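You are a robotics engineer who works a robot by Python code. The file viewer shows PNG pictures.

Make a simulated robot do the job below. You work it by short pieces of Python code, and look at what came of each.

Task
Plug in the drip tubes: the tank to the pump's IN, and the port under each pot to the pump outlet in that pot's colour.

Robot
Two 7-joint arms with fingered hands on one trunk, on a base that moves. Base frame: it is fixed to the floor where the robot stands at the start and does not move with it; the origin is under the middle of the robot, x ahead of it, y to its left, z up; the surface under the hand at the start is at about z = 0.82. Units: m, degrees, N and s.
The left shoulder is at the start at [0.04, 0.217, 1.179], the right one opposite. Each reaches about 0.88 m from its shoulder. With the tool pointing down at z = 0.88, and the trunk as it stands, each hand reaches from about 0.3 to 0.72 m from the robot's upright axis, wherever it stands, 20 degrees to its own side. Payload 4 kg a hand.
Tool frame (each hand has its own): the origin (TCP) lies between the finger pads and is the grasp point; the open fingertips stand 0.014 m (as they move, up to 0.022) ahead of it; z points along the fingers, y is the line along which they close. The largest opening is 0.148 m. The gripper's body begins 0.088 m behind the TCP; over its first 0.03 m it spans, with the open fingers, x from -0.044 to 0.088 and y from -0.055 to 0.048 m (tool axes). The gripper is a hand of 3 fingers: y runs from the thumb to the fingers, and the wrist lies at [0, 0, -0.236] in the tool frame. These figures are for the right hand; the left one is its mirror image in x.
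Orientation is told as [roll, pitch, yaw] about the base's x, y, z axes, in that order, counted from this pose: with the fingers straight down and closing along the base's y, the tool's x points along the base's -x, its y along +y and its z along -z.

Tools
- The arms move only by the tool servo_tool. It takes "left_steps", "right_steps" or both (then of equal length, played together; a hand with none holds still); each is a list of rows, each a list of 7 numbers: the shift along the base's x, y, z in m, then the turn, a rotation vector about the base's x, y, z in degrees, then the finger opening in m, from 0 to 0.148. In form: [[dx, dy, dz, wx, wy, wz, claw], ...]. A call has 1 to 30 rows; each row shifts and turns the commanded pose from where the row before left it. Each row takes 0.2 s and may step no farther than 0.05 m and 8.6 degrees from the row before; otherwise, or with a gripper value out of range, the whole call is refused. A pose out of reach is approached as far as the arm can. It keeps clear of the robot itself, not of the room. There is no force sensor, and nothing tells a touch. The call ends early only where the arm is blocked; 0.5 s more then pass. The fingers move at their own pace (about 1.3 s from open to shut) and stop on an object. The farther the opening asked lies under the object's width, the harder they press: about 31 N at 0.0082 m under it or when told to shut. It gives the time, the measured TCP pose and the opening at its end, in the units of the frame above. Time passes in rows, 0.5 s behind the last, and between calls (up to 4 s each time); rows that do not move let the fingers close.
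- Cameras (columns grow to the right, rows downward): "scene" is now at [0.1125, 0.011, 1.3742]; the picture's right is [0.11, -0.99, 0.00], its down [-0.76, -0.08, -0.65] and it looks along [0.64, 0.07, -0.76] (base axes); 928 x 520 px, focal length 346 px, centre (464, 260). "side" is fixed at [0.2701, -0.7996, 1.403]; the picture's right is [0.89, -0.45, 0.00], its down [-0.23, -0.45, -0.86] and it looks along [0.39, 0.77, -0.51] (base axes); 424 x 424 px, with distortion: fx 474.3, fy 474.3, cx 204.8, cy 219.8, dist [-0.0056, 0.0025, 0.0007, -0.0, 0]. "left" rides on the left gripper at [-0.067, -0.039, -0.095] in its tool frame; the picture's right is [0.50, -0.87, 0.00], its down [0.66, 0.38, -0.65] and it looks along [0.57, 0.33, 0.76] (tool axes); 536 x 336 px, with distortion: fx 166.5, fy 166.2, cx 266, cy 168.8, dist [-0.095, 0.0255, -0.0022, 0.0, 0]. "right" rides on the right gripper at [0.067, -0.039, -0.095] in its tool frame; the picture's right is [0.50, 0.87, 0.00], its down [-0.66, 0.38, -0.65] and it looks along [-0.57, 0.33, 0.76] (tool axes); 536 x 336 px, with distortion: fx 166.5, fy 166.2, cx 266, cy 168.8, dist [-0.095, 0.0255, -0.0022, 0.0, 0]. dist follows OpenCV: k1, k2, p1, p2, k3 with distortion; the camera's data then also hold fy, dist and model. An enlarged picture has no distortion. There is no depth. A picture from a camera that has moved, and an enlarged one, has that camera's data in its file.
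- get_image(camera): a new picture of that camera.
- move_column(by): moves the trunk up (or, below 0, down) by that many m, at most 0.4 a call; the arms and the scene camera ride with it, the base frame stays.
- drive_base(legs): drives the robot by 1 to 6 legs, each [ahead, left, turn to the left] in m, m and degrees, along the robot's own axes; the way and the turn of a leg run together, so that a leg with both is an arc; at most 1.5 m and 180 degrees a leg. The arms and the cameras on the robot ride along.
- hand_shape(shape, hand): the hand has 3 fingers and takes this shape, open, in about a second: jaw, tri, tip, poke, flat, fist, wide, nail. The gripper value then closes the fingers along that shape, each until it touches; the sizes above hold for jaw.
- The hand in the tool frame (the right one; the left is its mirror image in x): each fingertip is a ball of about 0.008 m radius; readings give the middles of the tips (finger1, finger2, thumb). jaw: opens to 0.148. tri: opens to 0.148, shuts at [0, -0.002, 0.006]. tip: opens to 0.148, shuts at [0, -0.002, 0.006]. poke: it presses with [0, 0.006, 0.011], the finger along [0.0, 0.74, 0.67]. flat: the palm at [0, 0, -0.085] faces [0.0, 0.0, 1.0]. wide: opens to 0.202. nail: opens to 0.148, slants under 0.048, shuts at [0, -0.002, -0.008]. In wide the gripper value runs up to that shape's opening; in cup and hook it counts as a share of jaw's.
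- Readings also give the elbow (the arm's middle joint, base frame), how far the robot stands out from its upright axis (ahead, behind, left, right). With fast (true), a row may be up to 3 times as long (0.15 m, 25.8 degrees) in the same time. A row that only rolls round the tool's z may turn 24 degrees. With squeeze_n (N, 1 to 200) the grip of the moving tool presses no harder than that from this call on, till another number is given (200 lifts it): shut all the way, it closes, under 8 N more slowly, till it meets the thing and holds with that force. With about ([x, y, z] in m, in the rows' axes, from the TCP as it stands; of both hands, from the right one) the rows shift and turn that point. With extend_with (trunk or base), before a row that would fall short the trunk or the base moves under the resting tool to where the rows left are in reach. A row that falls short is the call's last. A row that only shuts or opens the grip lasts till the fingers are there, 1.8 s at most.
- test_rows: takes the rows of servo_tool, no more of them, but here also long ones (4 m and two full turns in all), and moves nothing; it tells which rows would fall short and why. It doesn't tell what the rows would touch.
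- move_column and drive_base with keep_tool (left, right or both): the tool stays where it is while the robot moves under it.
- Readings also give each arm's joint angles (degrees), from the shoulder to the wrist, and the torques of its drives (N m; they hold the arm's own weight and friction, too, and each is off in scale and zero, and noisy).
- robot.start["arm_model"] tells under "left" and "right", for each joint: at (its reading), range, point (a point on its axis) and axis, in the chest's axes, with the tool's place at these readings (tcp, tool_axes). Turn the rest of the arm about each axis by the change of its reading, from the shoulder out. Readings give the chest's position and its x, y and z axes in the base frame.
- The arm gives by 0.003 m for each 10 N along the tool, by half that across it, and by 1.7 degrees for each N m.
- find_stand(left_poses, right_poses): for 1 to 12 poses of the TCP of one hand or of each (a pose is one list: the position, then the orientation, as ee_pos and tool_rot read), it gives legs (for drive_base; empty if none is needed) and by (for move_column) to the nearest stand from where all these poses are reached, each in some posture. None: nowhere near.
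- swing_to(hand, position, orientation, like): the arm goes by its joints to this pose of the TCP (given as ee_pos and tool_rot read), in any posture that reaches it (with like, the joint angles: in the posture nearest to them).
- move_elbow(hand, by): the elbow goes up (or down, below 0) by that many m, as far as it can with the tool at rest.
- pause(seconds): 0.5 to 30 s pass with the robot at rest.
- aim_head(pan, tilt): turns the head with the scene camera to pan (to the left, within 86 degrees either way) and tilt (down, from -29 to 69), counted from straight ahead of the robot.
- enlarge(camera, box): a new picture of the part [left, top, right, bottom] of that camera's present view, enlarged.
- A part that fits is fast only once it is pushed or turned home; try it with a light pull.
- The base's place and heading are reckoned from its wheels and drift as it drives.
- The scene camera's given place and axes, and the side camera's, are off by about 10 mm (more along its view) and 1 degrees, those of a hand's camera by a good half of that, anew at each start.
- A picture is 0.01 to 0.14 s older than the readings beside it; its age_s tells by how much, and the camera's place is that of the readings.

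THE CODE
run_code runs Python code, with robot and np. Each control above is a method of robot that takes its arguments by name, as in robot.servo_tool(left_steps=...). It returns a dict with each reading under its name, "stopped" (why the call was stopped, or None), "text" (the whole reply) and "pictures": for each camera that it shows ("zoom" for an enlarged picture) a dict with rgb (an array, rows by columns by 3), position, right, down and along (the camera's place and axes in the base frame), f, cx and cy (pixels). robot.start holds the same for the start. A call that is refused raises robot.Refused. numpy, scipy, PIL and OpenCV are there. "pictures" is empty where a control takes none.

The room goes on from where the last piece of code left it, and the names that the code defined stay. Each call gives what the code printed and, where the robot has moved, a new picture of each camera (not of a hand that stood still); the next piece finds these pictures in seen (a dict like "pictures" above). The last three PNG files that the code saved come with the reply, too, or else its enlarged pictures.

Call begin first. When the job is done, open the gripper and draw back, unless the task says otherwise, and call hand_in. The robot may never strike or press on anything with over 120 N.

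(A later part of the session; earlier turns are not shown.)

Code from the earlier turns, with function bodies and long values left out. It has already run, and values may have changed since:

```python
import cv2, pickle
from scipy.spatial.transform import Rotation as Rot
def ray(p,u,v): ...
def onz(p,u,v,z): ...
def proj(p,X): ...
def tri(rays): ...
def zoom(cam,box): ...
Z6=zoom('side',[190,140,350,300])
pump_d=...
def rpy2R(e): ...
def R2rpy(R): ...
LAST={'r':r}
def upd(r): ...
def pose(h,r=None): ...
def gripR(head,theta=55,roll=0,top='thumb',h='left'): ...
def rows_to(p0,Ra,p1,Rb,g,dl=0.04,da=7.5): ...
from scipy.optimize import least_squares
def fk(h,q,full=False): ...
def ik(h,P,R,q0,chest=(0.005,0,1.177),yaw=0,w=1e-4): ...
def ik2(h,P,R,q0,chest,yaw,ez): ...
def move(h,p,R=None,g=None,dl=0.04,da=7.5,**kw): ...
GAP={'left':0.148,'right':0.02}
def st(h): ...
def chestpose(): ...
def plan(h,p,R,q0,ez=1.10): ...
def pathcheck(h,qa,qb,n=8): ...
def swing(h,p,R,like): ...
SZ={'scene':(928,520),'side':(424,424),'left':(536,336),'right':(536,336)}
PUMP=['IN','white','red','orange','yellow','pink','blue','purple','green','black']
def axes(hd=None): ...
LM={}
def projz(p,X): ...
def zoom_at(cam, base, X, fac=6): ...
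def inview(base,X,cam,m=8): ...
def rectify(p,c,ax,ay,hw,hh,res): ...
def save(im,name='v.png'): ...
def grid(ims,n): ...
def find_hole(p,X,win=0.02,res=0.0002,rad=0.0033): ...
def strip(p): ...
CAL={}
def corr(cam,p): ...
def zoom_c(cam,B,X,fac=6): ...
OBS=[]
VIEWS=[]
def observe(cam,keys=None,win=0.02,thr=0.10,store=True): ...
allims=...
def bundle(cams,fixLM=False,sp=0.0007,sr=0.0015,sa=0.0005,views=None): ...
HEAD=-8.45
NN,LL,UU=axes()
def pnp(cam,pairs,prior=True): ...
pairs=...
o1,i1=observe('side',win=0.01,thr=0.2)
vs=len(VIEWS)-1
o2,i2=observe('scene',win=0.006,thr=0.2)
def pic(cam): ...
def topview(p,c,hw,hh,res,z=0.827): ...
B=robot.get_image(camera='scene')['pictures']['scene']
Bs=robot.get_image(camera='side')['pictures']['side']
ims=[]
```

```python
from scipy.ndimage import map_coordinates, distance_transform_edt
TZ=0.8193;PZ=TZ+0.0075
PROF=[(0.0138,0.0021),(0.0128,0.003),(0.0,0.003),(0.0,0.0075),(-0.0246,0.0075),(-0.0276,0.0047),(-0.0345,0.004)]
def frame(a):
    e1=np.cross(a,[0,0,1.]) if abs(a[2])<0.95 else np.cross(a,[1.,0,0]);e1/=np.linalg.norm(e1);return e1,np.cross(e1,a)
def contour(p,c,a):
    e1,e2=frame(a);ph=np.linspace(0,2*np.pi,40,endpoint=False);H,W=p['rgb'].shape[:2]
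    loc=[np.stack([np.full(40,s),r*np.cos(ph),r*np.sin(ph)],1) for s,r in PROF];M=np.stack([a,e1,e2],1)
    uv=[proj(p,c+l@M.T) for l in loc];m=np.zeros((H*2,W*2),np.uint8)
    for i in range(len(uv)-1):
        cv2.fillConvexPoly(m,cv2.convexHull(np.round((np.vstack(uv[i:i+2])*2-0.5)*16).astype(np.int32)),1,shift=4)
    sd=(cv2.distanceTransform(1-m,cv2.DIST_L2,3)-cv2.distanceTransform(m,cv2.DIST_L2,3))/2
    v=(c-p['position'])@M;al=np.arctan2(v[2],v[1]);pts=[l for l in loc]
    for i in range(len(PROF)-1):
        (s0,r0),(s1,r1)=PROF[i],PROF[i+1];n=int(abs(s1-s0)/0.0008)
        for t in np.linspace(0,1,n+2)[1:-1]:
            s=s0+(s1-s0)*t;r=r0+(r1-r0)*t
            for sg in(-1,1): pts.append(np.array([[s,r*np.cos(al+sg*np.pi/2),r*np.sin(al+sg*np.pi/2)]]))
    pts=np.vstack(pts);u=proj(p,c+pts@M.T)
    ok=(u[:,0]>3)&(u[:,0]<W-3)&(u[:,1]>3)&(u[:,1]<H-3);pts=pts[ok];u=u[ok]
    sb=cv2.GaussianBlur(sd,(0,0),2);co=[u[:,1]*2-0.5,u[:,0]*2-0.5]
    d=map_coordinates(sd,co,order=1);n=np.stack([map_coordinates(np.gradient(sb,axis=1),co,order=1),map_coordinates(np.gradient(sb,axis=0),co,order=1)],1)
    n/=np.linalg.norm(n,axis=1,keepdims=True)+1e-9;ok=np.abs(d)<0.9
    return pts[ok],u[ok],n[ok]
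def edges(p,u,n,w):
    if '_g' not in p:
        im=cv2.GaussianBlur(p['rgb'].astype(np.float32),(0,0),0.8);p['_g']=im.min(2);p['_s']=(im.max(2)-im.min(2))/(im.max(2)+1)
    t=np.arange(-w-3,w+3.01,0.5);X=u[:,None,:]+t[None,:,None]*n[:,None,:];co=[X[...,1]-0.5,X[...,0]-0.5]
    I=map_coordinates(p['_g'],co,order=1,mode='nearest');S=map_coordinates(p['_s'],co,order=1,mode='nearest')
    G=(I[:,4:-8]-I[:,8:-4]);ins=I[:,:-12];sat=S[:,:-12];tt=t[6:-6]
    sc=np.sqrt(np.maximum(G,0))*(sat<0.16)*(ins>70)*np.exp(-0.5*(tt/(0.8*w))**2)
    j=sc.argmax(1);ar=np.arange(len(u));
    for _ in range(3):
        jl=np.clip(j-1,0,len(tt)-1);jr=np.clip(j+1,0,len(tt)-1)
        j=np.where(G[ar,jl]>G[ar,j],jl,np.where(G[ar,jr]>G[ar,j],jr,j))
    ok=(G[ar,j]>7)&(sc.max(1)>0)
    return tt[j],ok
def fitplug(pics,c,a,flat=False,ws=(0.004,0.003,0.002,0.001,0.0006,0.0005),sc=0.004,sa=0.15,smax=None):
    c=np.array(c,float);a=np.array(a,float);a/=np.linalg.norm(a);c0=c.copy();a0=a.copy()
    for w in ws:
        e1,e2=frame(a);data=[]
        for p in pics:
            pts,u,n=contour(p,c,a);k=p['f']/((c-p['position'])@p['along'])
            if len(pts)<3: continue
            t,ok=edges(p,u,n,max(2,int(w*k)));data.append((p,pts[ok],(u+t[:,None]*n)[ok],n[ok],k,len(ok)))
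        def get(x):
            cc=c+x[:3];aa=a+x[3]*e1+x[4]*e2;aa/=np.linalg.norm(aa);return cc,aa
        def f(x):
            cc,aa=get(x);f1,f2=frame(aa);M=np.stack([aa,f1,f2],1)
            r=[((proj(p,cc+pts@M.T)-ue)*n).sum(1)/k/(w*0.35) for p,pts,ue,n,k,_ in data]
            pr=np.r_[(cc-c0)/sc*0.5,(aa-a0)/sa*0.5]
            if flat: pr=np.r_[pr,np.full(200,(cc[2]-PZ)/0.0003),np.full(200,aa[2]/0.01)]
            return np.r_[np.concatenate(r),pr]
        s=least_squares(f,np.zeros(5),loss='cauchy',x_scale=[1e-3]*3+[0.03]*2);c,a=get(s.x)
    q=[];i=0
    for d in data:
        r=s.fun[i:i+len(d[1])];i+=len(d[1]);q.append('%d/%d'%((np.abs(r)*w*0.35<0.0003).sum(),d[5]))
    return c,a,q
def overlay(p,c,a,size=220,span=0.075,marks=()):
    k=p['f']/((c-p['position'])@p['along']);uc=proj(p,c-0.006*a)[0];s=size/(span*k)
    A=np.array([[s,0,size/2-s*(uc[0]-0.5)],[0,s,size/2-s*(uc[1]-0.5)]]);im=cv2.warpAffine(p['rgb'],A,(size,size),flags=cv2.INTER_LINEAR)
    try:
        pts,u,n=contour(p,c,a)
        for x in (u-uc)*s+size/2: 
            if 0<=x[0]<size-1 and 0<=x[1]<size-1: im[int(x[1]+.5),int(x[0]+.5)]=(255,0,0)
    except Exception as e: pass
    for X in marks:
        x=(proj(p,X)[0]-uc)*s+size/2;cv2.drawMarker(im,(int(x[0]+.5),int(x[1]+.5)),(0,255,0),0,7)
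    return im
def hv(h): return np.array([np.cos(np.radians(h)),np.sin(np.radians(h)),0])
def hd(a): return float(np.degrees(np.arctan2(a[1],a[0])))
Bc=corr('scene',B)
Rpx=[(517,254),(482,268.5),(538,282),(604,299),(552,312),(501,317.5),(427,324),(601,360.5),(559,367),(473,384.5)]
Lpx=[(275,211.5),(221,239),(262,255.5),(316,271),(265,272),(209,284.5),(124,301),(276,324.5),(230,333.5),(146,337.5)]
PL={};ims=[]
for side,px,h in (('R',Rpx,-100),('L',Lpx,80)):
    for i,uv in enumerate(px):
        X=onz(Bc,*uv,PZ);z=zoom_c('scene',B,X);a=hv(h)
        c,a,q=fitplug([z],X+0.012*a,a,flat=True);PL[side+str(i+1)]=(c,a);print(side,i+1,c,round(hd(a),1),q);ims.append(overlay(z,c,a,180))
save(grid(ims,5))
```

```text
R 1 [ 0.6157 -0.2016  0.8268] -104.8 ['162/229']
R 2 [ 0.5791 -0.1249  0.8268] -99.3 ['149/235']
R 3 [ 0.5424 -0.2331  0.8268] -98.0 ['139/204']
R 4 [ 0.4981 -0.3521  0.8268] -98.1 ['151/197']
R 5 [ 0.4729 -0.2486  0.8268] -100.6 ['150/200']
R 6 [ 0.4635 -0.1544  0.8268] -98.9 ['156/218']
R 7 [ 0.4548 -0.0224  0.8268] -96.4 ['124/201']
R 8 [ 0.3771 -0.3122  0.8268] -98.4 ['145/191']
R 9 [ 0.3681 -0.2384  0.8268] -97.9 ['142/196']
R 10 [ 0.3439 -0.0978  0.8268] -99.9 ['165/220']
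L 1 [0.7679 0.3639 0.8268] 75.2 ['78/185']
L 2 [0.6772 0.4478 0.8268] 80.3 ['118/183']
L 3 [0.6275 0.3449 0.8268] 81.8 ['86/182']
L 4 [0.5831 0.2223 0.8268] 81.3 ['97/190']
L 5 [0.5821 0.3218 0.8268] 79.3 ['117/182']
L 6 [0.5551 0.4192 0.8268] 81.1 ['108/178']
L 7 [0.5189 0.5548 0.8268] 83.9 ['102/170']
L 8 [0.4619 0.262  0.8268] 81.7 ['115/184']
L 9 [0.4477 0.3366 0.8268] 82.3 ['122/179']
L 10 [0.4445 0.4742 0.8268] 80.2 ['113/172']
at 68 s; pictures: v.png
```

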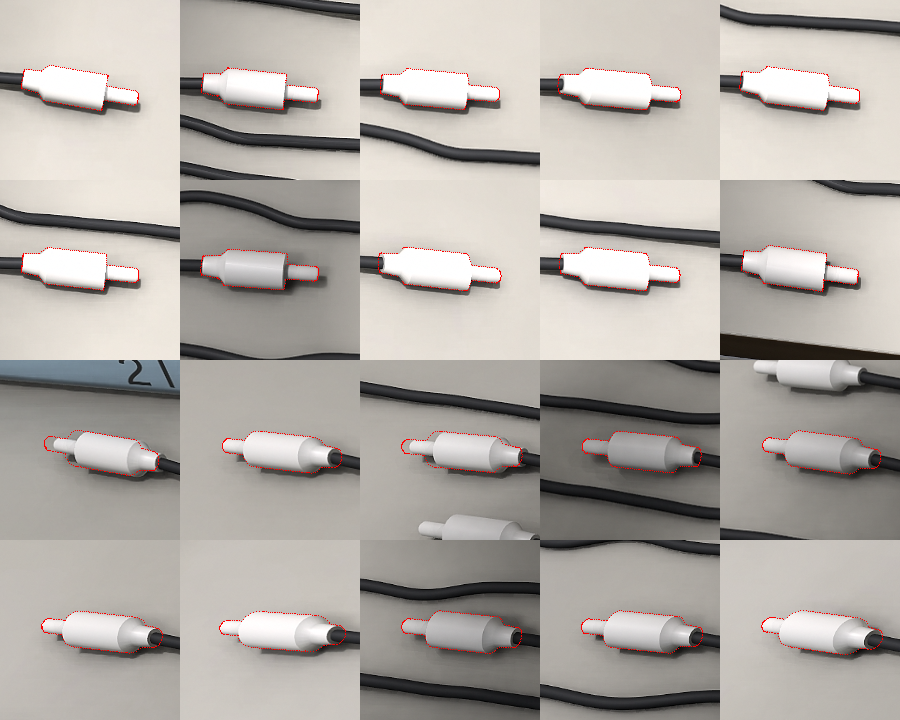

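```python
def grasp_pose(c,a,theta=50,sp=-0.020,hgt=0.0105,h='left',top='thumb',roll=0):
    R=gripR(hd(a),theta,roll,top,h);P=c+sp*a;P[2]=TZ+hgt
    mid=np.array([0,0.009,0.006]) if top=='thumb' else np.array([(0.0078 if h=='left' else -0.0078),-0.0045,0.006])
    return P-R@mid,R
c,a=PL['R1'];P,R=grasp_pose(c,a)
q,e1,e2=plan('left',P+[0,0,0.10],R,[80,20,-107,63,-42,55,-103],1.12);print(q,e1,e2)
print(plan('left',P,R,q,1.08))
pathcheck('left',LAST['r']['left_joint angles'],q)
```

```text
[ 84.3813  16.1709 -91.613   55.6495 -65.58    72.1903 -91.6629] 5.642310123694464e-11 1.0011586369654176e-08
(array([  79.089 ,   11.6653, -104.0003,   45.8221,  -50.3503,   66.2391, -105.2611]), np.float64(1.669505204137331e-11), np.float64(2.8153665123779606e-09))
  tcp [0.577 0.297 1.105] z [ 0.81 -0.12 -0.57] elb [0.19 0.51 1.16]
  tcp [0.667 0.246 1.152] z [ 0.92 -0.25 -0.31] elb [0.25 0.49 1.16]
  tcp [0.726 0.174 1.19 ] z [ 0.91 -0.41 -0.07] elb [0.31 0.45 1.15]
  tcp [0.749 0.083 1.204] z [ 0.78 -0.62  0.09] elb [0.36 0.41 1.14]
  tcp [ 0.739 -0.018  1.181] z [ 0.56 -0.82  0.1 ] elb [0.4  0.36 1.14]
  tcp [ 0.706 -0.108  1.119] z [ 0.28 -0.96 -0.06] elb [0.43 0.3  1.13]
  tcp [ 0.662 -0.166  1.031] z [ 0.01 -0.94 -0.34] elb [0.45 0.24 1.12]
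  tcp [ 0.62  -0.183  0.941] z [-0.2  -0.74 -0.64] elb [0.46 0.18 1.12]
at 68 s; pictures: none, as the robot has not moved
```

```python
swing('left',P+[0,0,0.10],R,q);st('left')
move('left',P+[0,0,0.015],R,0.032,dl=0.02);st('left');print(LAST['r']['left_fingertips'])
def tips(h):
    p,R=pose(h);return p+np.array(LAST['r'][h+'_fingertips'])@R.T
def look(c,a,cams=('left','side','scene'),facs={'left':2.5,'right':2.5,'side':6,'scene':6}):
    out=[]
    for cam in cams:
        B=robot.get_image(camera=cam)['pictures'][cam]
        out.append(zoom_c(cam,B,c-0.006*a,facs[cam]))
    return out
ps=look(c,a);save(grid([overlay(p,c,a,380,0.12,tips('left')) for p in ps],3));print(tips('left')-c)
```

```text
left [0.6208, -0.1842, 0.9399] [-49.8, 0.1, -14.8] gap 0.0516 q [83.4, 16.9, -89.6, 58.1, -68.6, 71.5, -89.5] elb [0.4586, 0.1826, 1.1192] chest [0.031, -0.0548, 1.1599]
left [0.6201, -0.1829, 0.8555] [-50.1, 0.2, -14.9] gap 0.0313 q [75.1, 14.1, -89.1, 50.5, -68.5, 69.8, -98.2] elb [0.451, 0.1648, 1.0679] chest [0.031, -0.0551, 1.1598]
[[-0.0208, 0.0121, 0.0056], [0.0203, 0.0122, 0.0062], [0.0, -0.024, 0.0065]]
[[ 0.0254  0.0167  0.0158]
 [-0.0145  0.0269  0.0154]
 [-0.0008 -0.0011  0.0429]]
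at 74 s; pictures: scene, left, side, v.png
```

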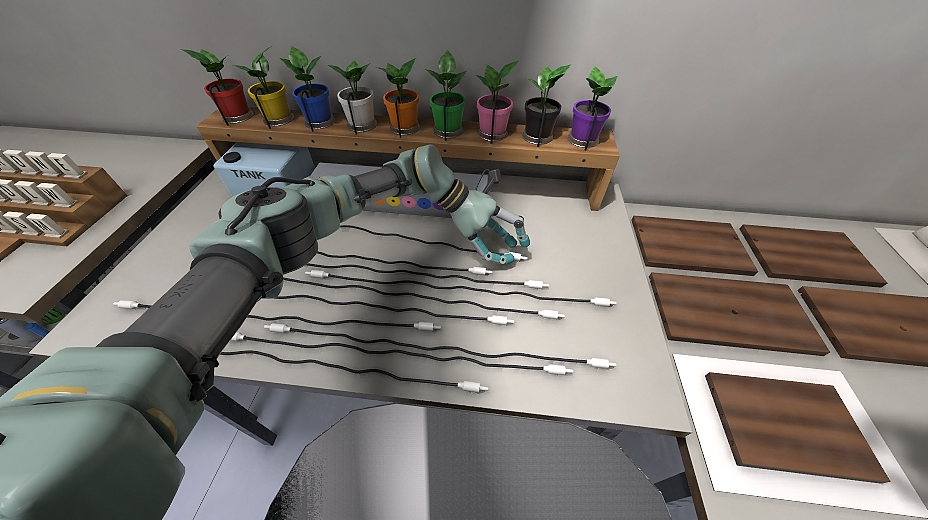

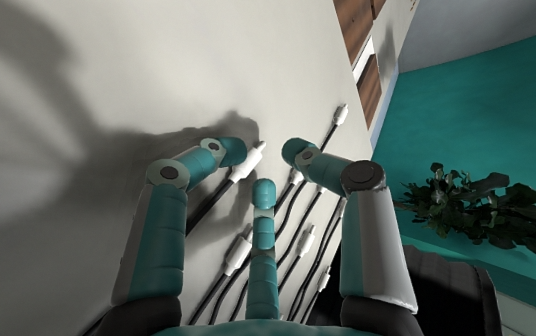

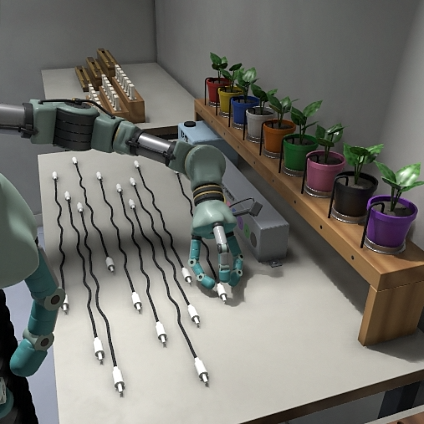

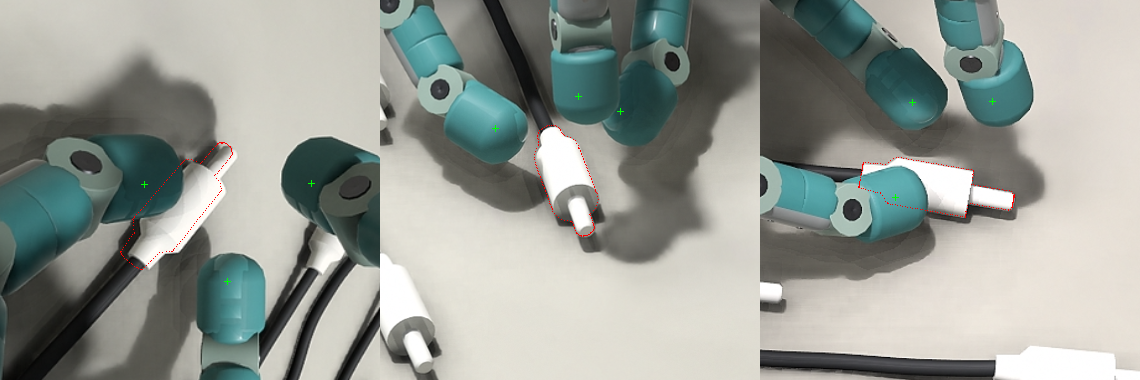

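```python
def nudge(h,d,g=None,n=1,rv=(0,0,0),**kw):
    if g is None: g=GAP[h]
    GAP[h]=g
    r=upd(robot.servo_tool(**{h+'_steps':[[*map(float,np.array(d)/n),*map(float,np.array(rv)/n),float(g)]]*n},**kw))
    if r['stopped']: print('STOPPED',r['stopped'])
    return r
def rel(h,c,a):
    l=np.cross([0,0,1.],a);l/=np.linalg.norm(l);return np.round((tips(h)-c)@np.stack([a,l,np.cross(a,l)],1)*1e3,1).tolist()
nudge('left',[0,0,-0.0115],n=3);print(rel('left',c,a),LAST['r']['left_fingertips'])
nudge('left',[0,0,-0.0015],g=0.024);print(rel('left',c,a),LAST['r']['left_fingertips'])
nudge('left',[0,0,0],g=0.0,squeeze_n=20);print(rel('left',c,a),LAST['r']['left_fingertips']);st('left')
ps=look(c,a);save(grid([overlay(p,c,a,380,0.10,tips('left')) for p in ps],3))
```

```text
[[-22.5, 20.1, 5.0], [-22.7, -20.9, 4.5], [1.0, -0.3, 32.3]] [[-0.0204, 0.012, 0.006], [0.0206, 0.0125, 0.0063], [0.0, -0.024, 0.0065]]
[[-21.4, 13.1, 9.1], [-21.9, -12.1, 9.7], [-6.1, -0.4, 25.6]] [[-0.0131, 0.007, 0.0033], [0.0121, 0.0068, 0.0026], [0.0004, -0.0155, 0.0045]]
[[-18.2, 10.1, 11.8], [-18.3, -12.1, 10.8], [-17.1, -0.4, 16.6]] [[-0.0114, 0.0027, 0.0043], [0.0108, 0.0035, 0.0049], [-0.0009, -0.0017, 0.0021]]
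left [0.6195, -0.1821, 0.8434] [-50.1, 0.1, -14.9] gap 0.0068 q [73.9, 13.5, -89.0, 48.9, -68.5, 69.8, -99.7] elb [0.4493, 0.1614, 1.0605] chest [0.031, -0.055, 1.1597]
at 78 s; pictures: scene, left, side, v.png
```

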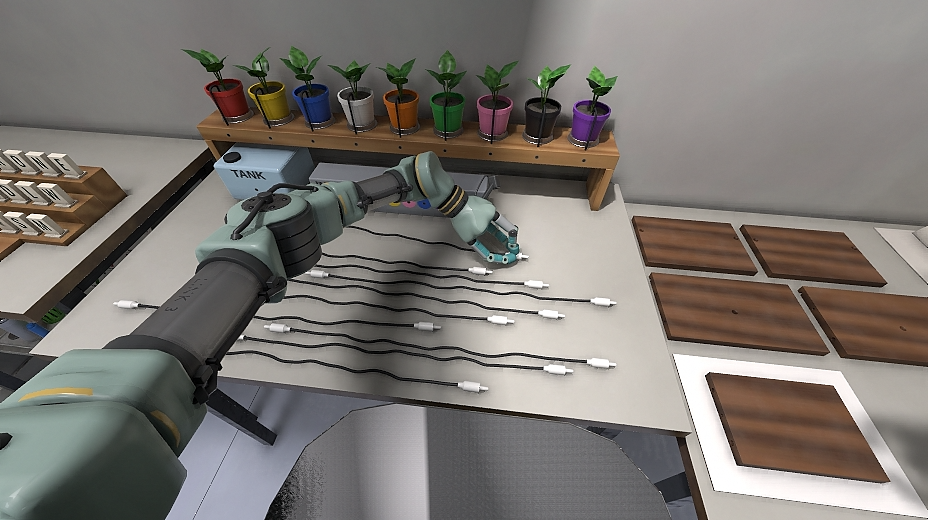

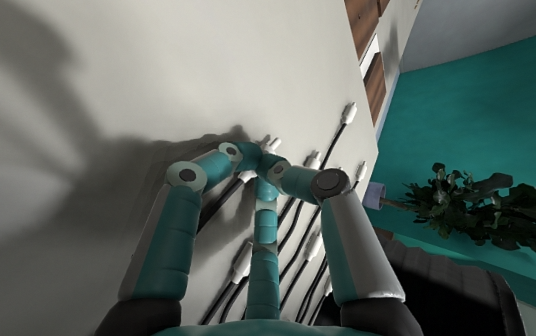

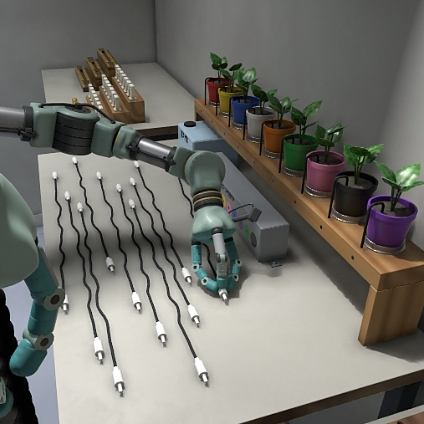

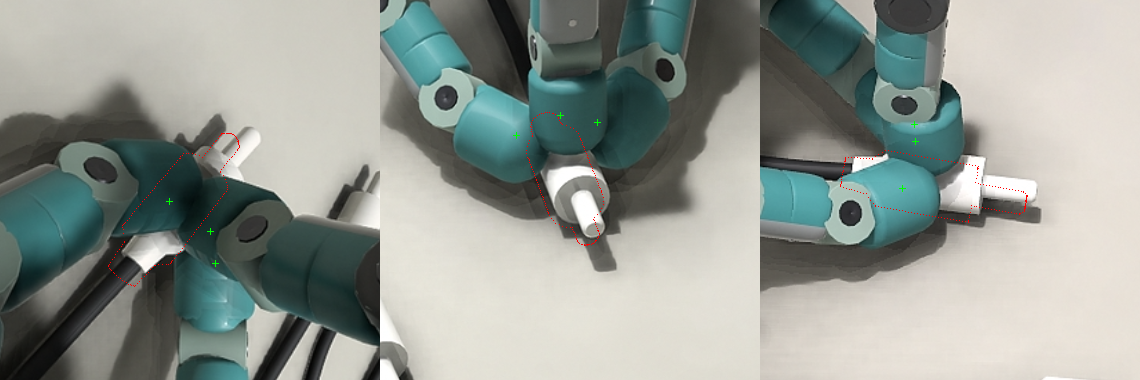

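```python
c1,a1,qq=fitplug(ps,c+0.002*a+[0,0,0.003],a,ws=(0.003,0.002,0.001,0.0006,0.0005));print((c1-c)*1e3,a1,qq,rel('left',c1,a1))
ims=[overlay(p,c1,a1,300,0.08,tips('left')) for p in ps]
nudge('left',[0,0,0.02],n=3);st('left')
ps=look(c1+[0,0,0.02],a1)
c2,a2,qq=fitplug(ps,c1+[0,0,0.02],a1,ws=(0.003,0.002,0.001,0.0006,0.0005));print((c2-c)*1e3,a2,qq,rel('left',c2,a2),LAST['r']['left_fingertips'])
ims+=[overlay(p,c2,a2,300,0.08,tips('left')) for p in ps];save(grid(ims,3))
```

```text
[ 0.4557 -2.0463  2.9335] [-0.2386 -0.968   0.078 ] ['13/196', '69/162', '104/225'] [[-19.2, 9.5, 10.3], [-19.7, -12.7, 9.4], [-17.8, -1.0, 15.1]]
left [0.6195, -0.1831, 0.8641] [-50.1, 0.1, -14.9] gap 0.0068 q [76.8, 15.1, -89.5, 53.1, -68.3, 69.5, -95.9] elb [0.4518, 0.1729, 1.07] chest [0.0316, -0.0551, 1.1508]
[-1.1301 -2.1993 23.8837] [-0.2712 -0.9553  0.1173] ['43/201', '12/147', '82/210'] [[-18.7, 10.5, 10.8], [-18.5, -11.7, 9.8], [-16.8, 0.0, 15.5]] [[-0.0114, 0.0027, 0.0043], [0.0108, 0.0035, 0.0049], [-0.0009, -0.0017, 0.0021]]
at 79 s; pictures: scene, left, side, v.png
```

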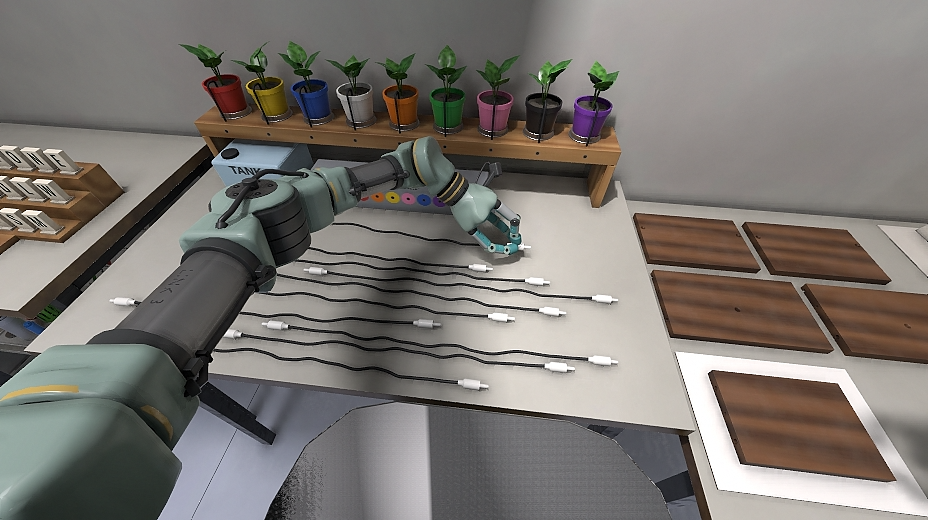

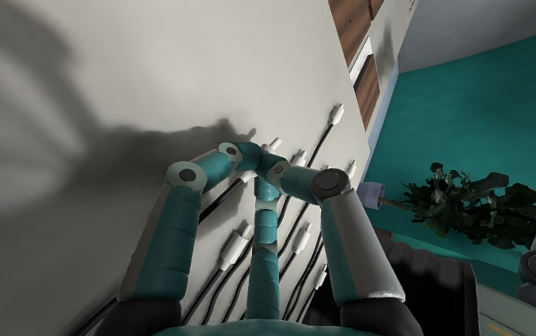

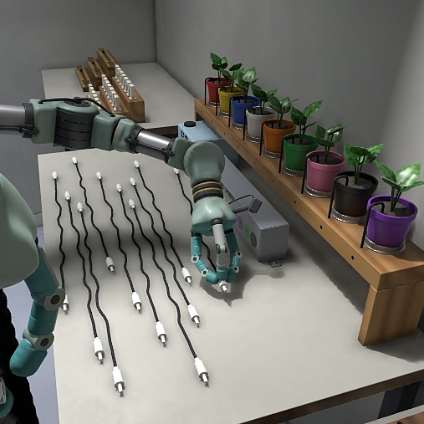

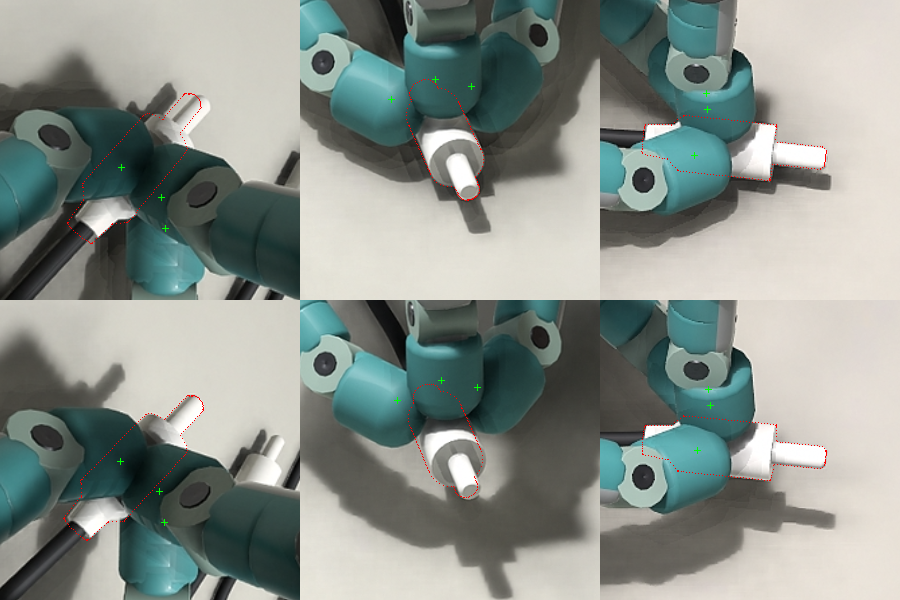

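```python
def fkw(h,q):
    cc,y=chestpose();C=Rot.from_euler('z',y,degrees=True).as_matrix();p,R,pts=fk(h,q,True);return C@p+cc,C@R,[C@x+cc for x in pts]
def midway(h,qa,qb,Pm,ez=1.10):
    qa=np.array(qa);qb=np.array(qb);t=qa[5]/(qa[5]-qb[5]) if qa[5]*qb[5]<0 else 0.5;qm=qa*(1-t)+qb*t
    if qa[5]*qb[5]<0: qm[5]=6*np.sign(qb[5])
    def f(x):
        q=np.r_[x[:4],qm[4:6],x[4]];p,R,pts=fkw(h,q);return np.r_[(p-Pm)*10,3*(pts[3][2]-ez),R[2,0],1e-3*(q-qm)]
    s=least_squares(f,qm[[0,1,2,3,6]]);return np.r_[s.x[:4],qm[4:6],s.x[4]]
def inhand(h,c,a):
    p,R=pose(h);return R.T@(c-p),R.T@a
def plugnow(h):
    p,R=pose(h);return p+R@HOLD[h][0],R@HOLD[h][1]
def align(a,b):
    v=np.cross(a,b);s=np.linalg.norm(v);return Rot.from_rotvec(v/(s+1e-12)*np.arctan2(s,a@b)).as_matrix()
def ins_pose(h,key,back,roll=0,up=0,top='thumb'):
    ct,at=HOLD[h];R=gripR(HEAD,50,0,top,h);R=align(R@at,NN)@R;R=Rot.from_rotvec(NN*np.radians(roll)).as_matrix()@R
    return LM[key]-NN*back+UU*up-R@ct,R
HOLD={};HOLD['left']=inhand('left',c2,a2);print(HOLD)
p0,R0_=pose('left')
qa,_,_=plan('left',p0+[0,0,0.04],R0_,LAST['r']['left_joint angles'],1.10)
Pi,Ri=ins_pose('left','PIN',0.10,up=0.04)
qb,e1,e2=plan('left',Pi,Ri,[71,58,-91,93,37,-43,-99],1.10);print(qa,qb,e1,e2)
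qm=midway('left',qa,qb,np.array([0.66,0.0,0.94]),1.12);print(qm)
pathcheck('left',qa,qm,5);pathcheck('left',qm,qb,5)
```

```text
{'left': (array([-0.0006, -0.0033,  0.0249]), array([ 0.0167, -0.7269,  0.6865]))}
[ 81.6816  16.2542 -93.1858  55.2044 -63.891   69.7777 -94.0449] [  68.6048   67.6299  -74.6544  107.1335   67.6873  -66.1473 -112.3739] 2.295540262167225e-12 2.021747954933343e-10
[  83.7923   53.0657 -106.0667  102.678     3.6553   -6.      -97.2429]
  tcp [ 0.62  -0.183  0.904] z [-0.2  -0.74 -0.64] elb [0.46 0.17 1.1 ]
  tcp [ 0.636 -0.163  0.93 ] z [-0.05 -0.87 -0.49] elb [0.45 0.23 1.1 ]
  tcp [ 0.651 -0.126  0.951] z [ 0.14 -0.92 -0.37] elb [0.43 0.29 1.11]
  tcp [ 0.663 -0.071  0.956] z [ 0.35 -0.88 -0.31] elb [0.41 0.34 1.11]
  tcp [ 0.66 -0.    0.94] z [ 0.55 -0.76 -0.35] elb [0.37 0.39 1.12]
  tcp [ 0.66 -0.    0.94] z [ 0.55 -0.76 -0.35] elb [0.37 0.39 1.12]
  tcp [0.7  0.06 0.95] z [ 0.72 -0.59 -0.36] elb [0.36 0.41 1.11]
  tcp [0.715 0.129 0.945] z [ 0.8  -0.39 -0.45] elb [0.34 0.42 1.1 ]
  tcp [0.704 0.195 0.93 ] z [ 0.78 -0.21 -0.58] elb [0.32 0.44 1.1 ]
  tcp [0.672 0.25  0.915] z [ 0.68 -0.09 -0.73] elb [0.3  0.45 1.1 ]
at 79 s; pictures: none, as the robot has not moved
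```

```python
nudge('left',[0,0,0.04],n=3)
pm,Rm,_=fkw('left',qm);swing('left',pm,Rm,qm);st('left')
swing('left',Pi,Ri,qb);st('left')
cc,aa=plugnow('left');ps=look(cc,aa)
c3,a3,qq=fitplug(ps,cc,aa,ws=(0.003,0.002,0.001,0.0006,0.0005));print((c3-cc)*1e3,aa,a3,qq,rel('left',c3,a3),LAST['r']['left_fingertips'])
save(grid([overlay(p,c3,a3,340,0.08,tips('left')) for p in ps],3))
```

```text
left [0.6606, 0.0003, 0.9422] [-69.4, 0.0, 35.3] gap 0.0067 q [83.4, 52.7, -106.1, 102.8, 0.1, -6.3, -94.1] elb [0.3742, 0.3947, 1.125] chest [0.0302, -0.0533, 1.1601]
left [0.6716, 0.2508, 0.9147] [-43.2, -0.2, 82.4] gap 0.0 q [68.5, 67.4, -74.9, 107.6, 66.8, -66.0, -111.8] elb [0.2968, 0.4581, 1.1054] chest [0.0298, -0.0527, 1.1591]
[-0.3106  4.7072 -3.158 ] [ 0.9889 -0.1488 -0.0029] [ 0.9815 -0.0226 -0.1901] ['15/200', '3/196', '6/159'] [[-18.6, 4.5, 8.3], [-20.4, -10.0, 6.9], [-18.7, -3.3, 14.1]] [[-0.0079, 0.004, 0.0064], [0.0068, 0.005, 0.0068], [-0.0002, -0.0013, 0.0035]]
at 87 s; pictures: scene, left, side, v.png
```

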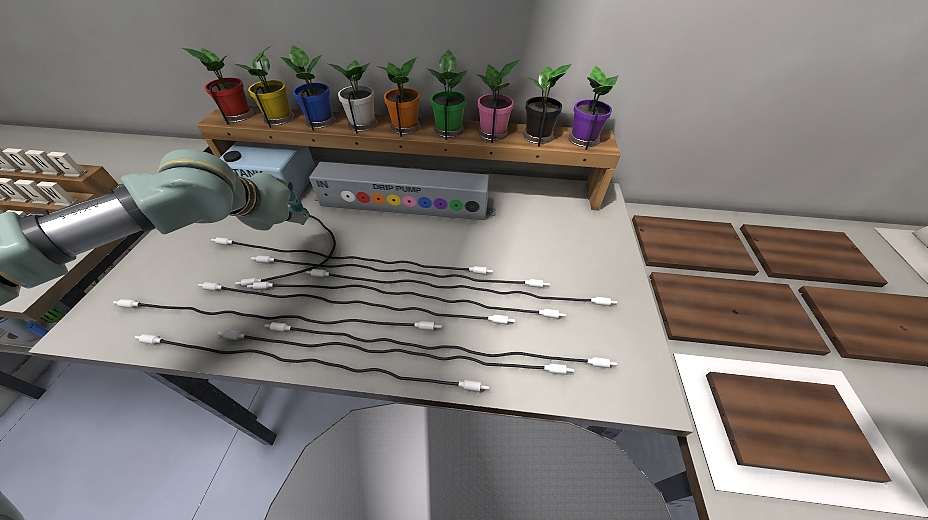

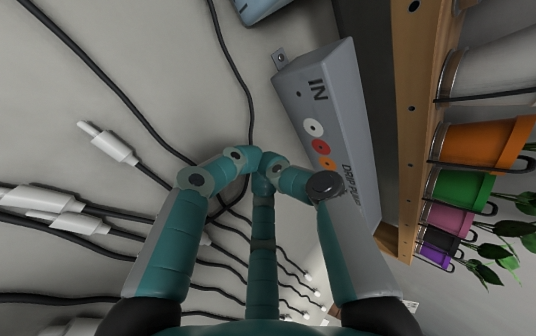

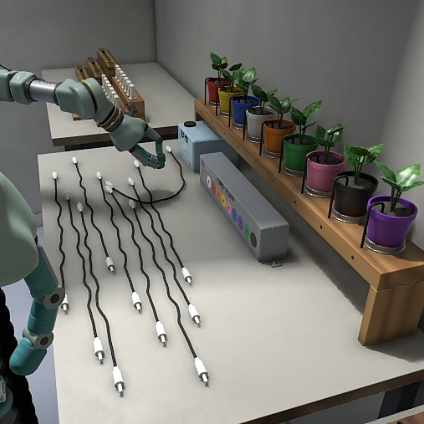

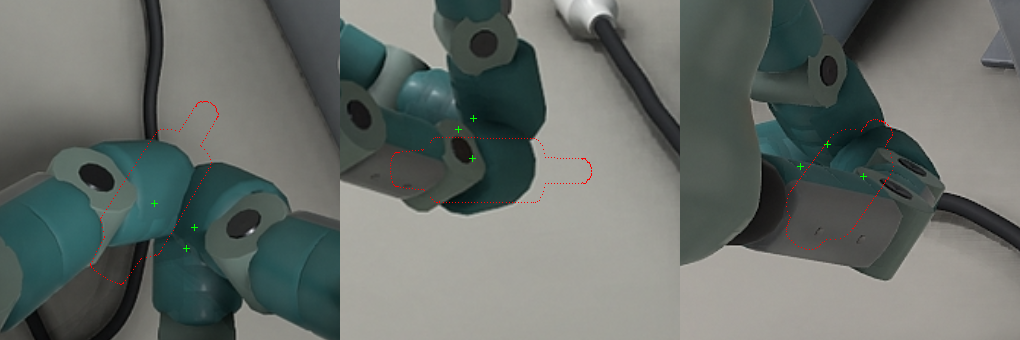

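```python
print(LAST['r']['left_shape'])
move('left',[0.60,0.36,1.12],None,0.03);st('left')
def tableview(c=(0.58,0.10),hw=0.56,hh=0.28,res=0.001,name='v.png',cam='scene'):
    B=robot.get_image(camera=cam)['pictures'][cam];Bc=corr(cam,B);c=np.array([c[0],c[1],PZ])
    uv=proj(Bc,[c+sx*hw*LL+sy*hh*NN for sx in(-1,1) for sy in(-1,1)]);W,H=SZ[cam]
    l,t=np.maximum(uv.min(0),0);r_,b=np.minimum(uv.max(0),[W,H])
    z=corr(cam,zoom(cam,[l,t,r_,b]));im=topview(z,c,hw,hh,res,PZ).copy()
    s0,n0=c@LL,c@NN
    for s in np.arange(np.ceil((s0-hw)/0.1),np.floor((s0+hw)/0.1)+1)*0.1:
        x=int((s0+hw-s)/res);cv2.line(im,(x,0),(x,8),(255,0,0),1);cv2.putText(im,'%.1f'%s,(x-10,20),0,0.4,(255,0,0),1)
    for n in np.arange(np.ceil((n0-hh)/0.1),np.floor((n0+hh)/0.1)+1)*0.1:
        y=int((n0+hh-n)/res);cv2.line(im,(0,y),(8,y),(255,0,0),1);cv2.putText(im,'%.1f'%n,(10,y+4),0,0.4,(255,0,0),1)
    TV.update(c=c,hw=hw,hh=hh,res=res,B=B);save(im,name);return im
TV={}
def tvpt(x,y): return TV['c']+LL*(TV['hw']-x*TV['res'])+NN*(TV['hh']-y*TV['res'])
tableview(c=(0.66,0.30),hw=0.25,hh=0.17,res=0.0005);
```

```text
tip
left [0.6024, 0.3593, 1.122] [-43.2, -0.2, 82.3] gap 0.0284 q [89.7, 82.3, -61.4, 107.9, 107.7, -92.9, -126.7] elb [0.2217, 0.5019, 1.1687] chest [0.0291, -0.052, 1.1516]
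at 89 s; pictures: scene, left, side, v.png
```

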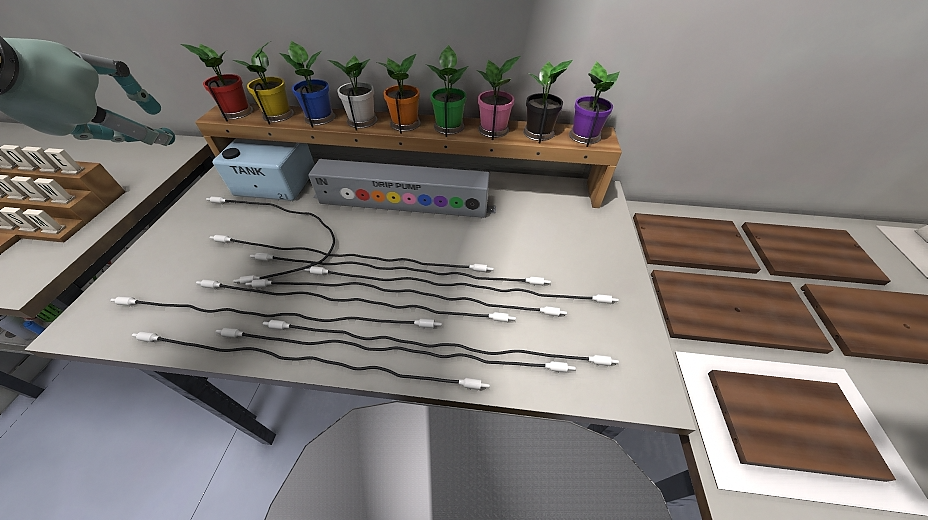

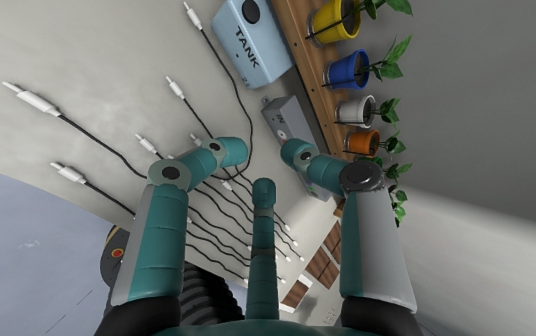

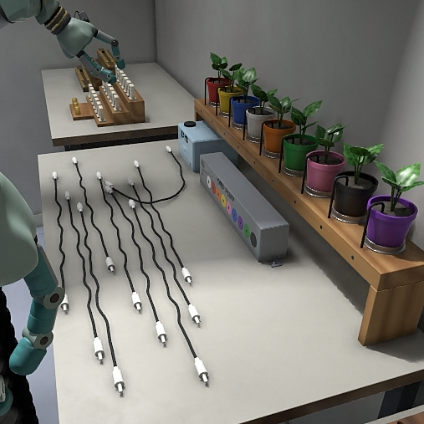

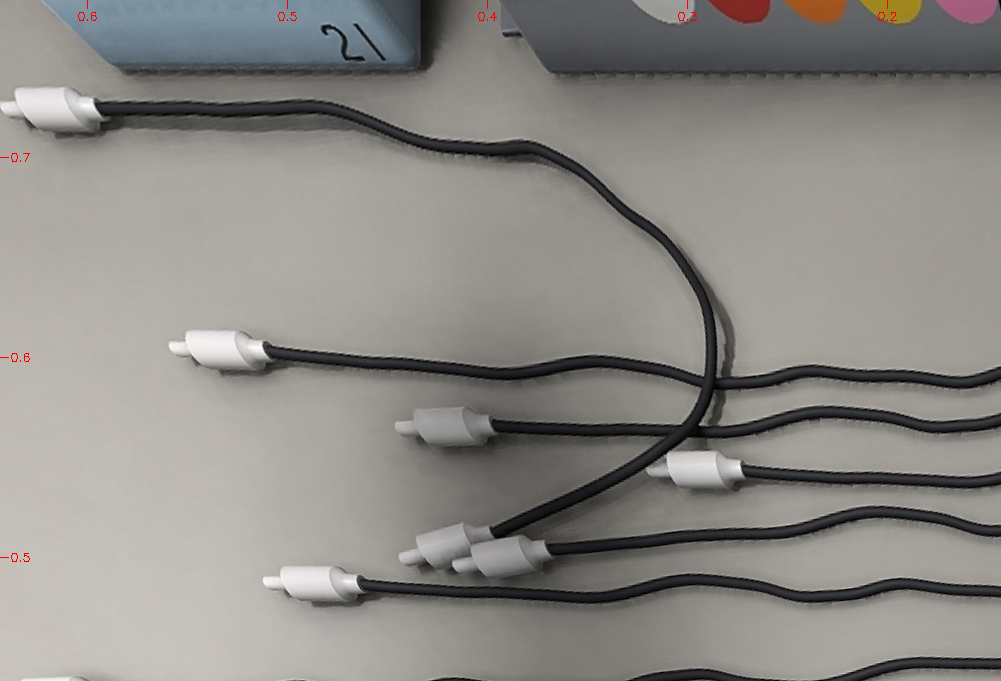

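```python
def sn(s,n,z=PZ): return LL*s+NN*n+UU*z
X=sn(0.33,0.59)
B=robot.get_image(camera='scene')['pictures']['scene'];Bs=robot.get_image(camera='side')['pictures']['side'];Bl=robot.get_image(camera='left')['pictures']['left']
zs=zoom_c('scene',B,X,4);zd=zoom_c('side',Bs,X,3.5);zl=zoom_c('left',Bl,X,3)
def dark(p,X):
    uv=proj(p,X);return map_coordinates(cv2.GaussianBlur(p['rgb'].max(2).astype(np.float32),(0,0),2),[uv[:,1]-.5,uv[:,0]-.5],order=1,cval=255)
for px in [(665,245),(695,283),(710,330),(708,370),(697,420),(650,462),(600,488),(550,510)]:
    Y=tvpt(*px);o=corr('scene',TV['B'])['position'];zz=np.arange(0.820,0.86,0.0005);Xs=o+(Y-o)*((zz-o[2])/(Y[2]-o[2]))[:,None]
    d=dark(zd,Xs);w=np.maximum(90-d,0);print(px,np.round([Y@LL,Y@NN],3),'z',(w@zz/w.sum() if w.sum() else None),zz[w>0][[0,-1]] if w.sum() else '')
save(grid([topview(p,X,0.1,0.1,0.0005,PZ) for p in (zs,zd,zl)],3))
```

```text
(665, 245) [0.311 0.656] z 0.8227645037569372 [0.82   0.8265]
(695, 283) [0.296 0.637] z 0.8270862134169934 [0.823 0.831]
(710, 330) [0.289 0.614] z 0.8436816350513322 [0.8265 0.859 ]
(708, 370) [0.29  0.594] z 0.8269123367568562 [0.8215 0.8325]
(697, 420) [0.295 0.569] z 0.8324433701778132 [0.822 0.846]
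(650, 462) [0.319 0.548] z 0.8462607478048751 [0.8305 0.86  ]
(600, 488) [0.344 0.535] z 0.8410927170465146 [0.82 0.86]
(550, 510) [0.369 0.524] z 0.8359260267454874 [0.82  0.853]
at 89 s; pictures: v.png
```

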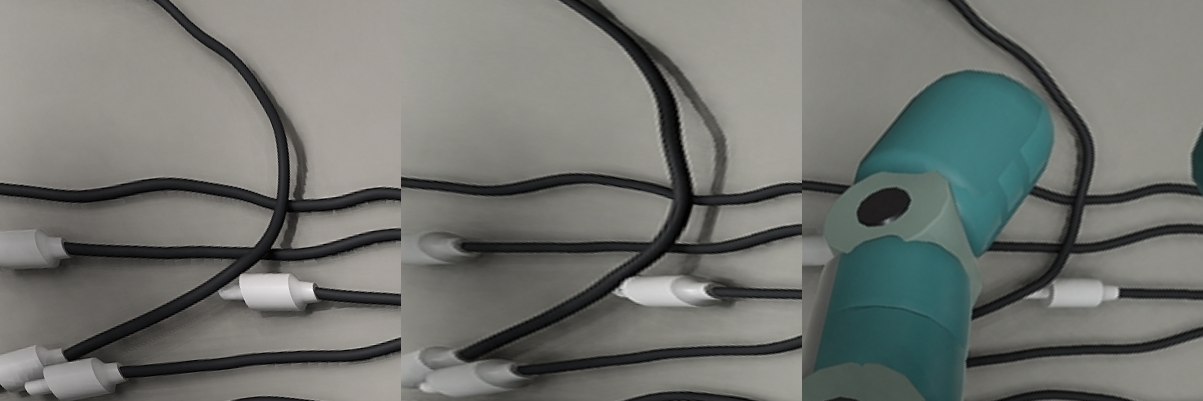

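```python
G=sn(0.290,0.620,0.8285);Rv=rpy2R([0,0,2])
q0=LAST['r']['left_joint angles']
for p,R in [(G+[0,0,0.1],Rv),(G,Rv),(sn(0.2,0.65,0.94),rpy2R([0,0,60])),(sn(0.05,0.67,0.85),rpy2R([0,0,85]))]:
    q0,e1,e2=plan('left',p,R,q0,1.12);print(np.round(q0),e1,e2)
move('left',G+[0,0,0.10],Rv,0.024);st('left')
move('left',G+[0,0,0.006+0.012],Rv,0.024,dl=0.02);st('left');print(tips('left')-G)
ps=look(G,hv(2));save(grid([overlay(p,G+0.006*hv(2),hv(2),340,0.10,[*tips('left'),G]) for p in ps],3))
```

```text
[  67.   33.  -38.   70.  126. -160. -169.] 1.875062231820119e-06 0.0024448672870314523
[  53.   25.  -23.   71.  104. -161. -169.] 0.011724803444242288 9.045346482244952
[  82.   29.  -68.   63.  122. -130. -123.] 4.063948234614849e-12 5.028709534523805e-10
[  85.    9.  -94.   47.  121. -100. -108.] 2.138047130516331e-12 3.3701242703533787e-10
left [0.6563, 0.1961, 0.9281] [-0.1, 0.1, 2.3] gap 0.0245 q [69.5, 36.3, -44.9, 72.6, 125.3, -151.2, -173.0] elb [0.4159, 0.3095, 1.0673] chest [0.0314, -0.0528, 1.1515]
left [0.6527, 0.194, 0.8627] [-0.1, 0.1, 2.4] gap 0.0245 q [56.1, 28.0, -24.9, 72.6, 114.2, -162.1, -173.0] elb [0.4021, 0.2746, 0.9911] chest [0.0316, -0.0532, 1.1515]
[[ 0.0131  0.0096  0.0278]
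 [-0.0203  0.0067  0.0283]
 [-0.0025 -0.0222  0.0283]]
at 94 s; pictures: scene, left, side, v.png
```

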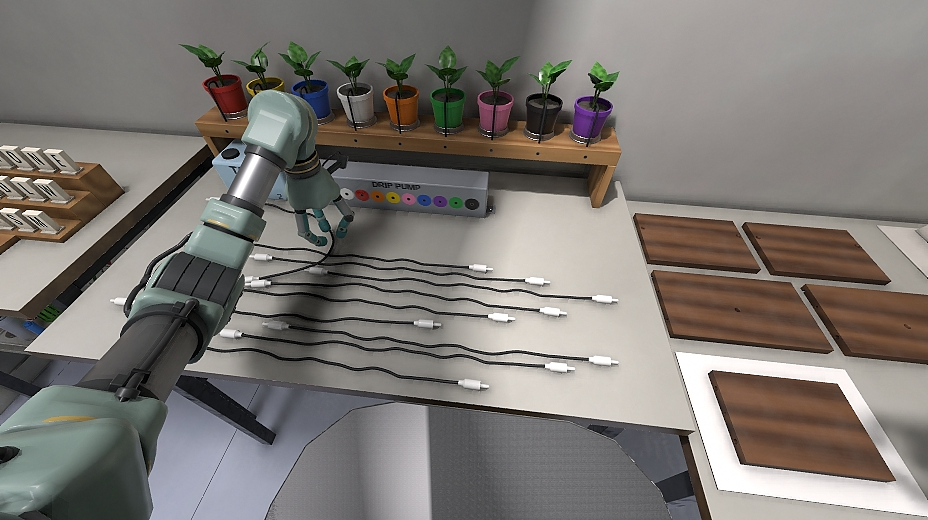

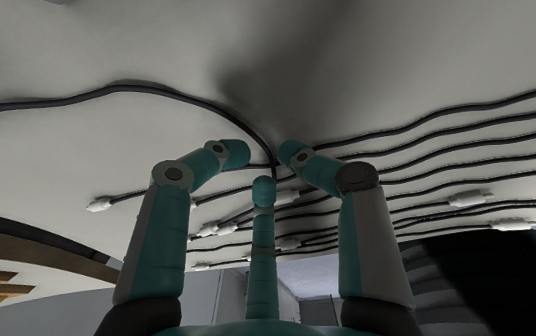

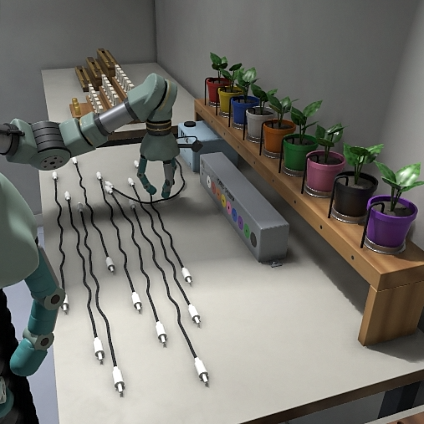

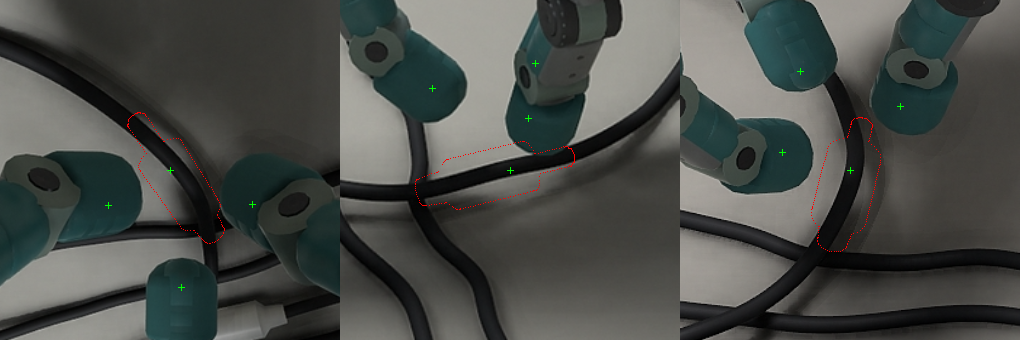

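```python
def move(h,p,R=None,g=None,dl=0.04,da=7.5,**kw):
    p0,Ra=pose(h)
    if g is None: g=GAP[h]
    GAP[h]=g;Rb=Ra if R is None else R
    rows=rows_to(p0,Ra,p,Rb,g,dl,da)
    for i in range(0,len(rows),30):
        r=upd(robot.servo_tool(**{h+'_steps':rows[i:i+30]},**kw))
        if r['stopped']: print('STOPPED',r['stopped']);break
    p1,R1=pose(h);e=np.linalg.norm(p1-p);ea=np.degrees(Rot.from_matrix(R1@Rb.T).magnitude())
    if e>0.004 or ea>1.5:
        print('SHORT by %.4f m %.1f deg'%(e,ea),[l for l in r['text'].split('\n') if 'short' in l or 'limit' in l]);raise RuntimeError('short')
    return r
Rv=rpy2R([0,0,62])
move('left',G+[0,0,0.06],Rv,0.024);st('left')
move('left',G+[0,0,0.018],Rv,0.024,dl=0.02);st('left');print(tips('left')-G)
move('left',G+[0,0,0.0068],Rv,0.024,dl=0.005);print(tips('left')-G,LAST['r']['left_fingertips'])
nudge('left',[0,0,0],g=0.0,squeeze_n=5);st('left');print(tips('left')-G,LAST['r']['left_fingertips'])
nudge('left',[0,0,0.02],n=3);st('left')
ps=look(G+[0,0,0.02],hv(2));save(grid([overlay(p,G+[0,0,0.02],hv(2),340,0.10,[*tips('left')]) for p in ps],3))
```

```text
left [0.6559, 0.1969, 0.8885] [0.4, -0.4, 61.6] gap 0.0245 q [66.9, 36.7, -47.9, 72.1, 116.7, -140.7, -122.0] elb [0.4085, 0.3129, 1.0493] chest [0.0316, -0.0525, 1.1519]
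left [0.6547, 0.1948, 0.846] [-0.2, -0.2, 62.1] gap 0.0245 q [61.2, 35.4, -44.3, 71.6, 108.1, -135.0, -127.6] elb [0.4012, 0.3098, 1.0214] chest [0.0316, -0.0525, 1.1519]
[[-0.0027  0.0189  0.0111]
 [-0.0171 -0.0114  0.0115]
 [ 0.0169 -0.0107  0.0117]]
[[-0.0006  0.0207  0.0017]
 [-0.0157 -0.0096  0.0028]
 [ 0.0191 -0.0089  0.0025]] [[-0.0168, 0.0107, 0.0064], [0.0171, 0.0099, 0.0056], [0.0002, -0.0205, 0.0059]]
left [0.6586, 0.1961, 0.8362] [0.0, 0.4, 62.1] gap 0.0001 q [60.3, 34.7, -43.4, 69.6, 106.1, -133.5, -130.2] elb [0.405, 0.3073, 1.0159] chest [0.0301, -0.0523, 1.151]
[[ 0.0012  0.0114  0.0007]
 [-0.0054 -0.0048  0.0008]
 [ 0.0106 -0.004   0.0001]] [[-0.0091, 0.0065, 0.0069], [0.0083, 0.0048, 0.007], [0.0001, -0.009, 0.0076]]
left [0.656, 0.1979, 0.8546] [0.0, 0.4, 62.2] gap 0.0001 q [62.4, 35.7, -44.7, 70.8, 109.8, -135.7, -127.4] elb [0.4039, 0.3088, 1.0263] chest [0.0307, -0.0528, 1.1512]
at 101 s; pictures: scene, left, side, v.png
```

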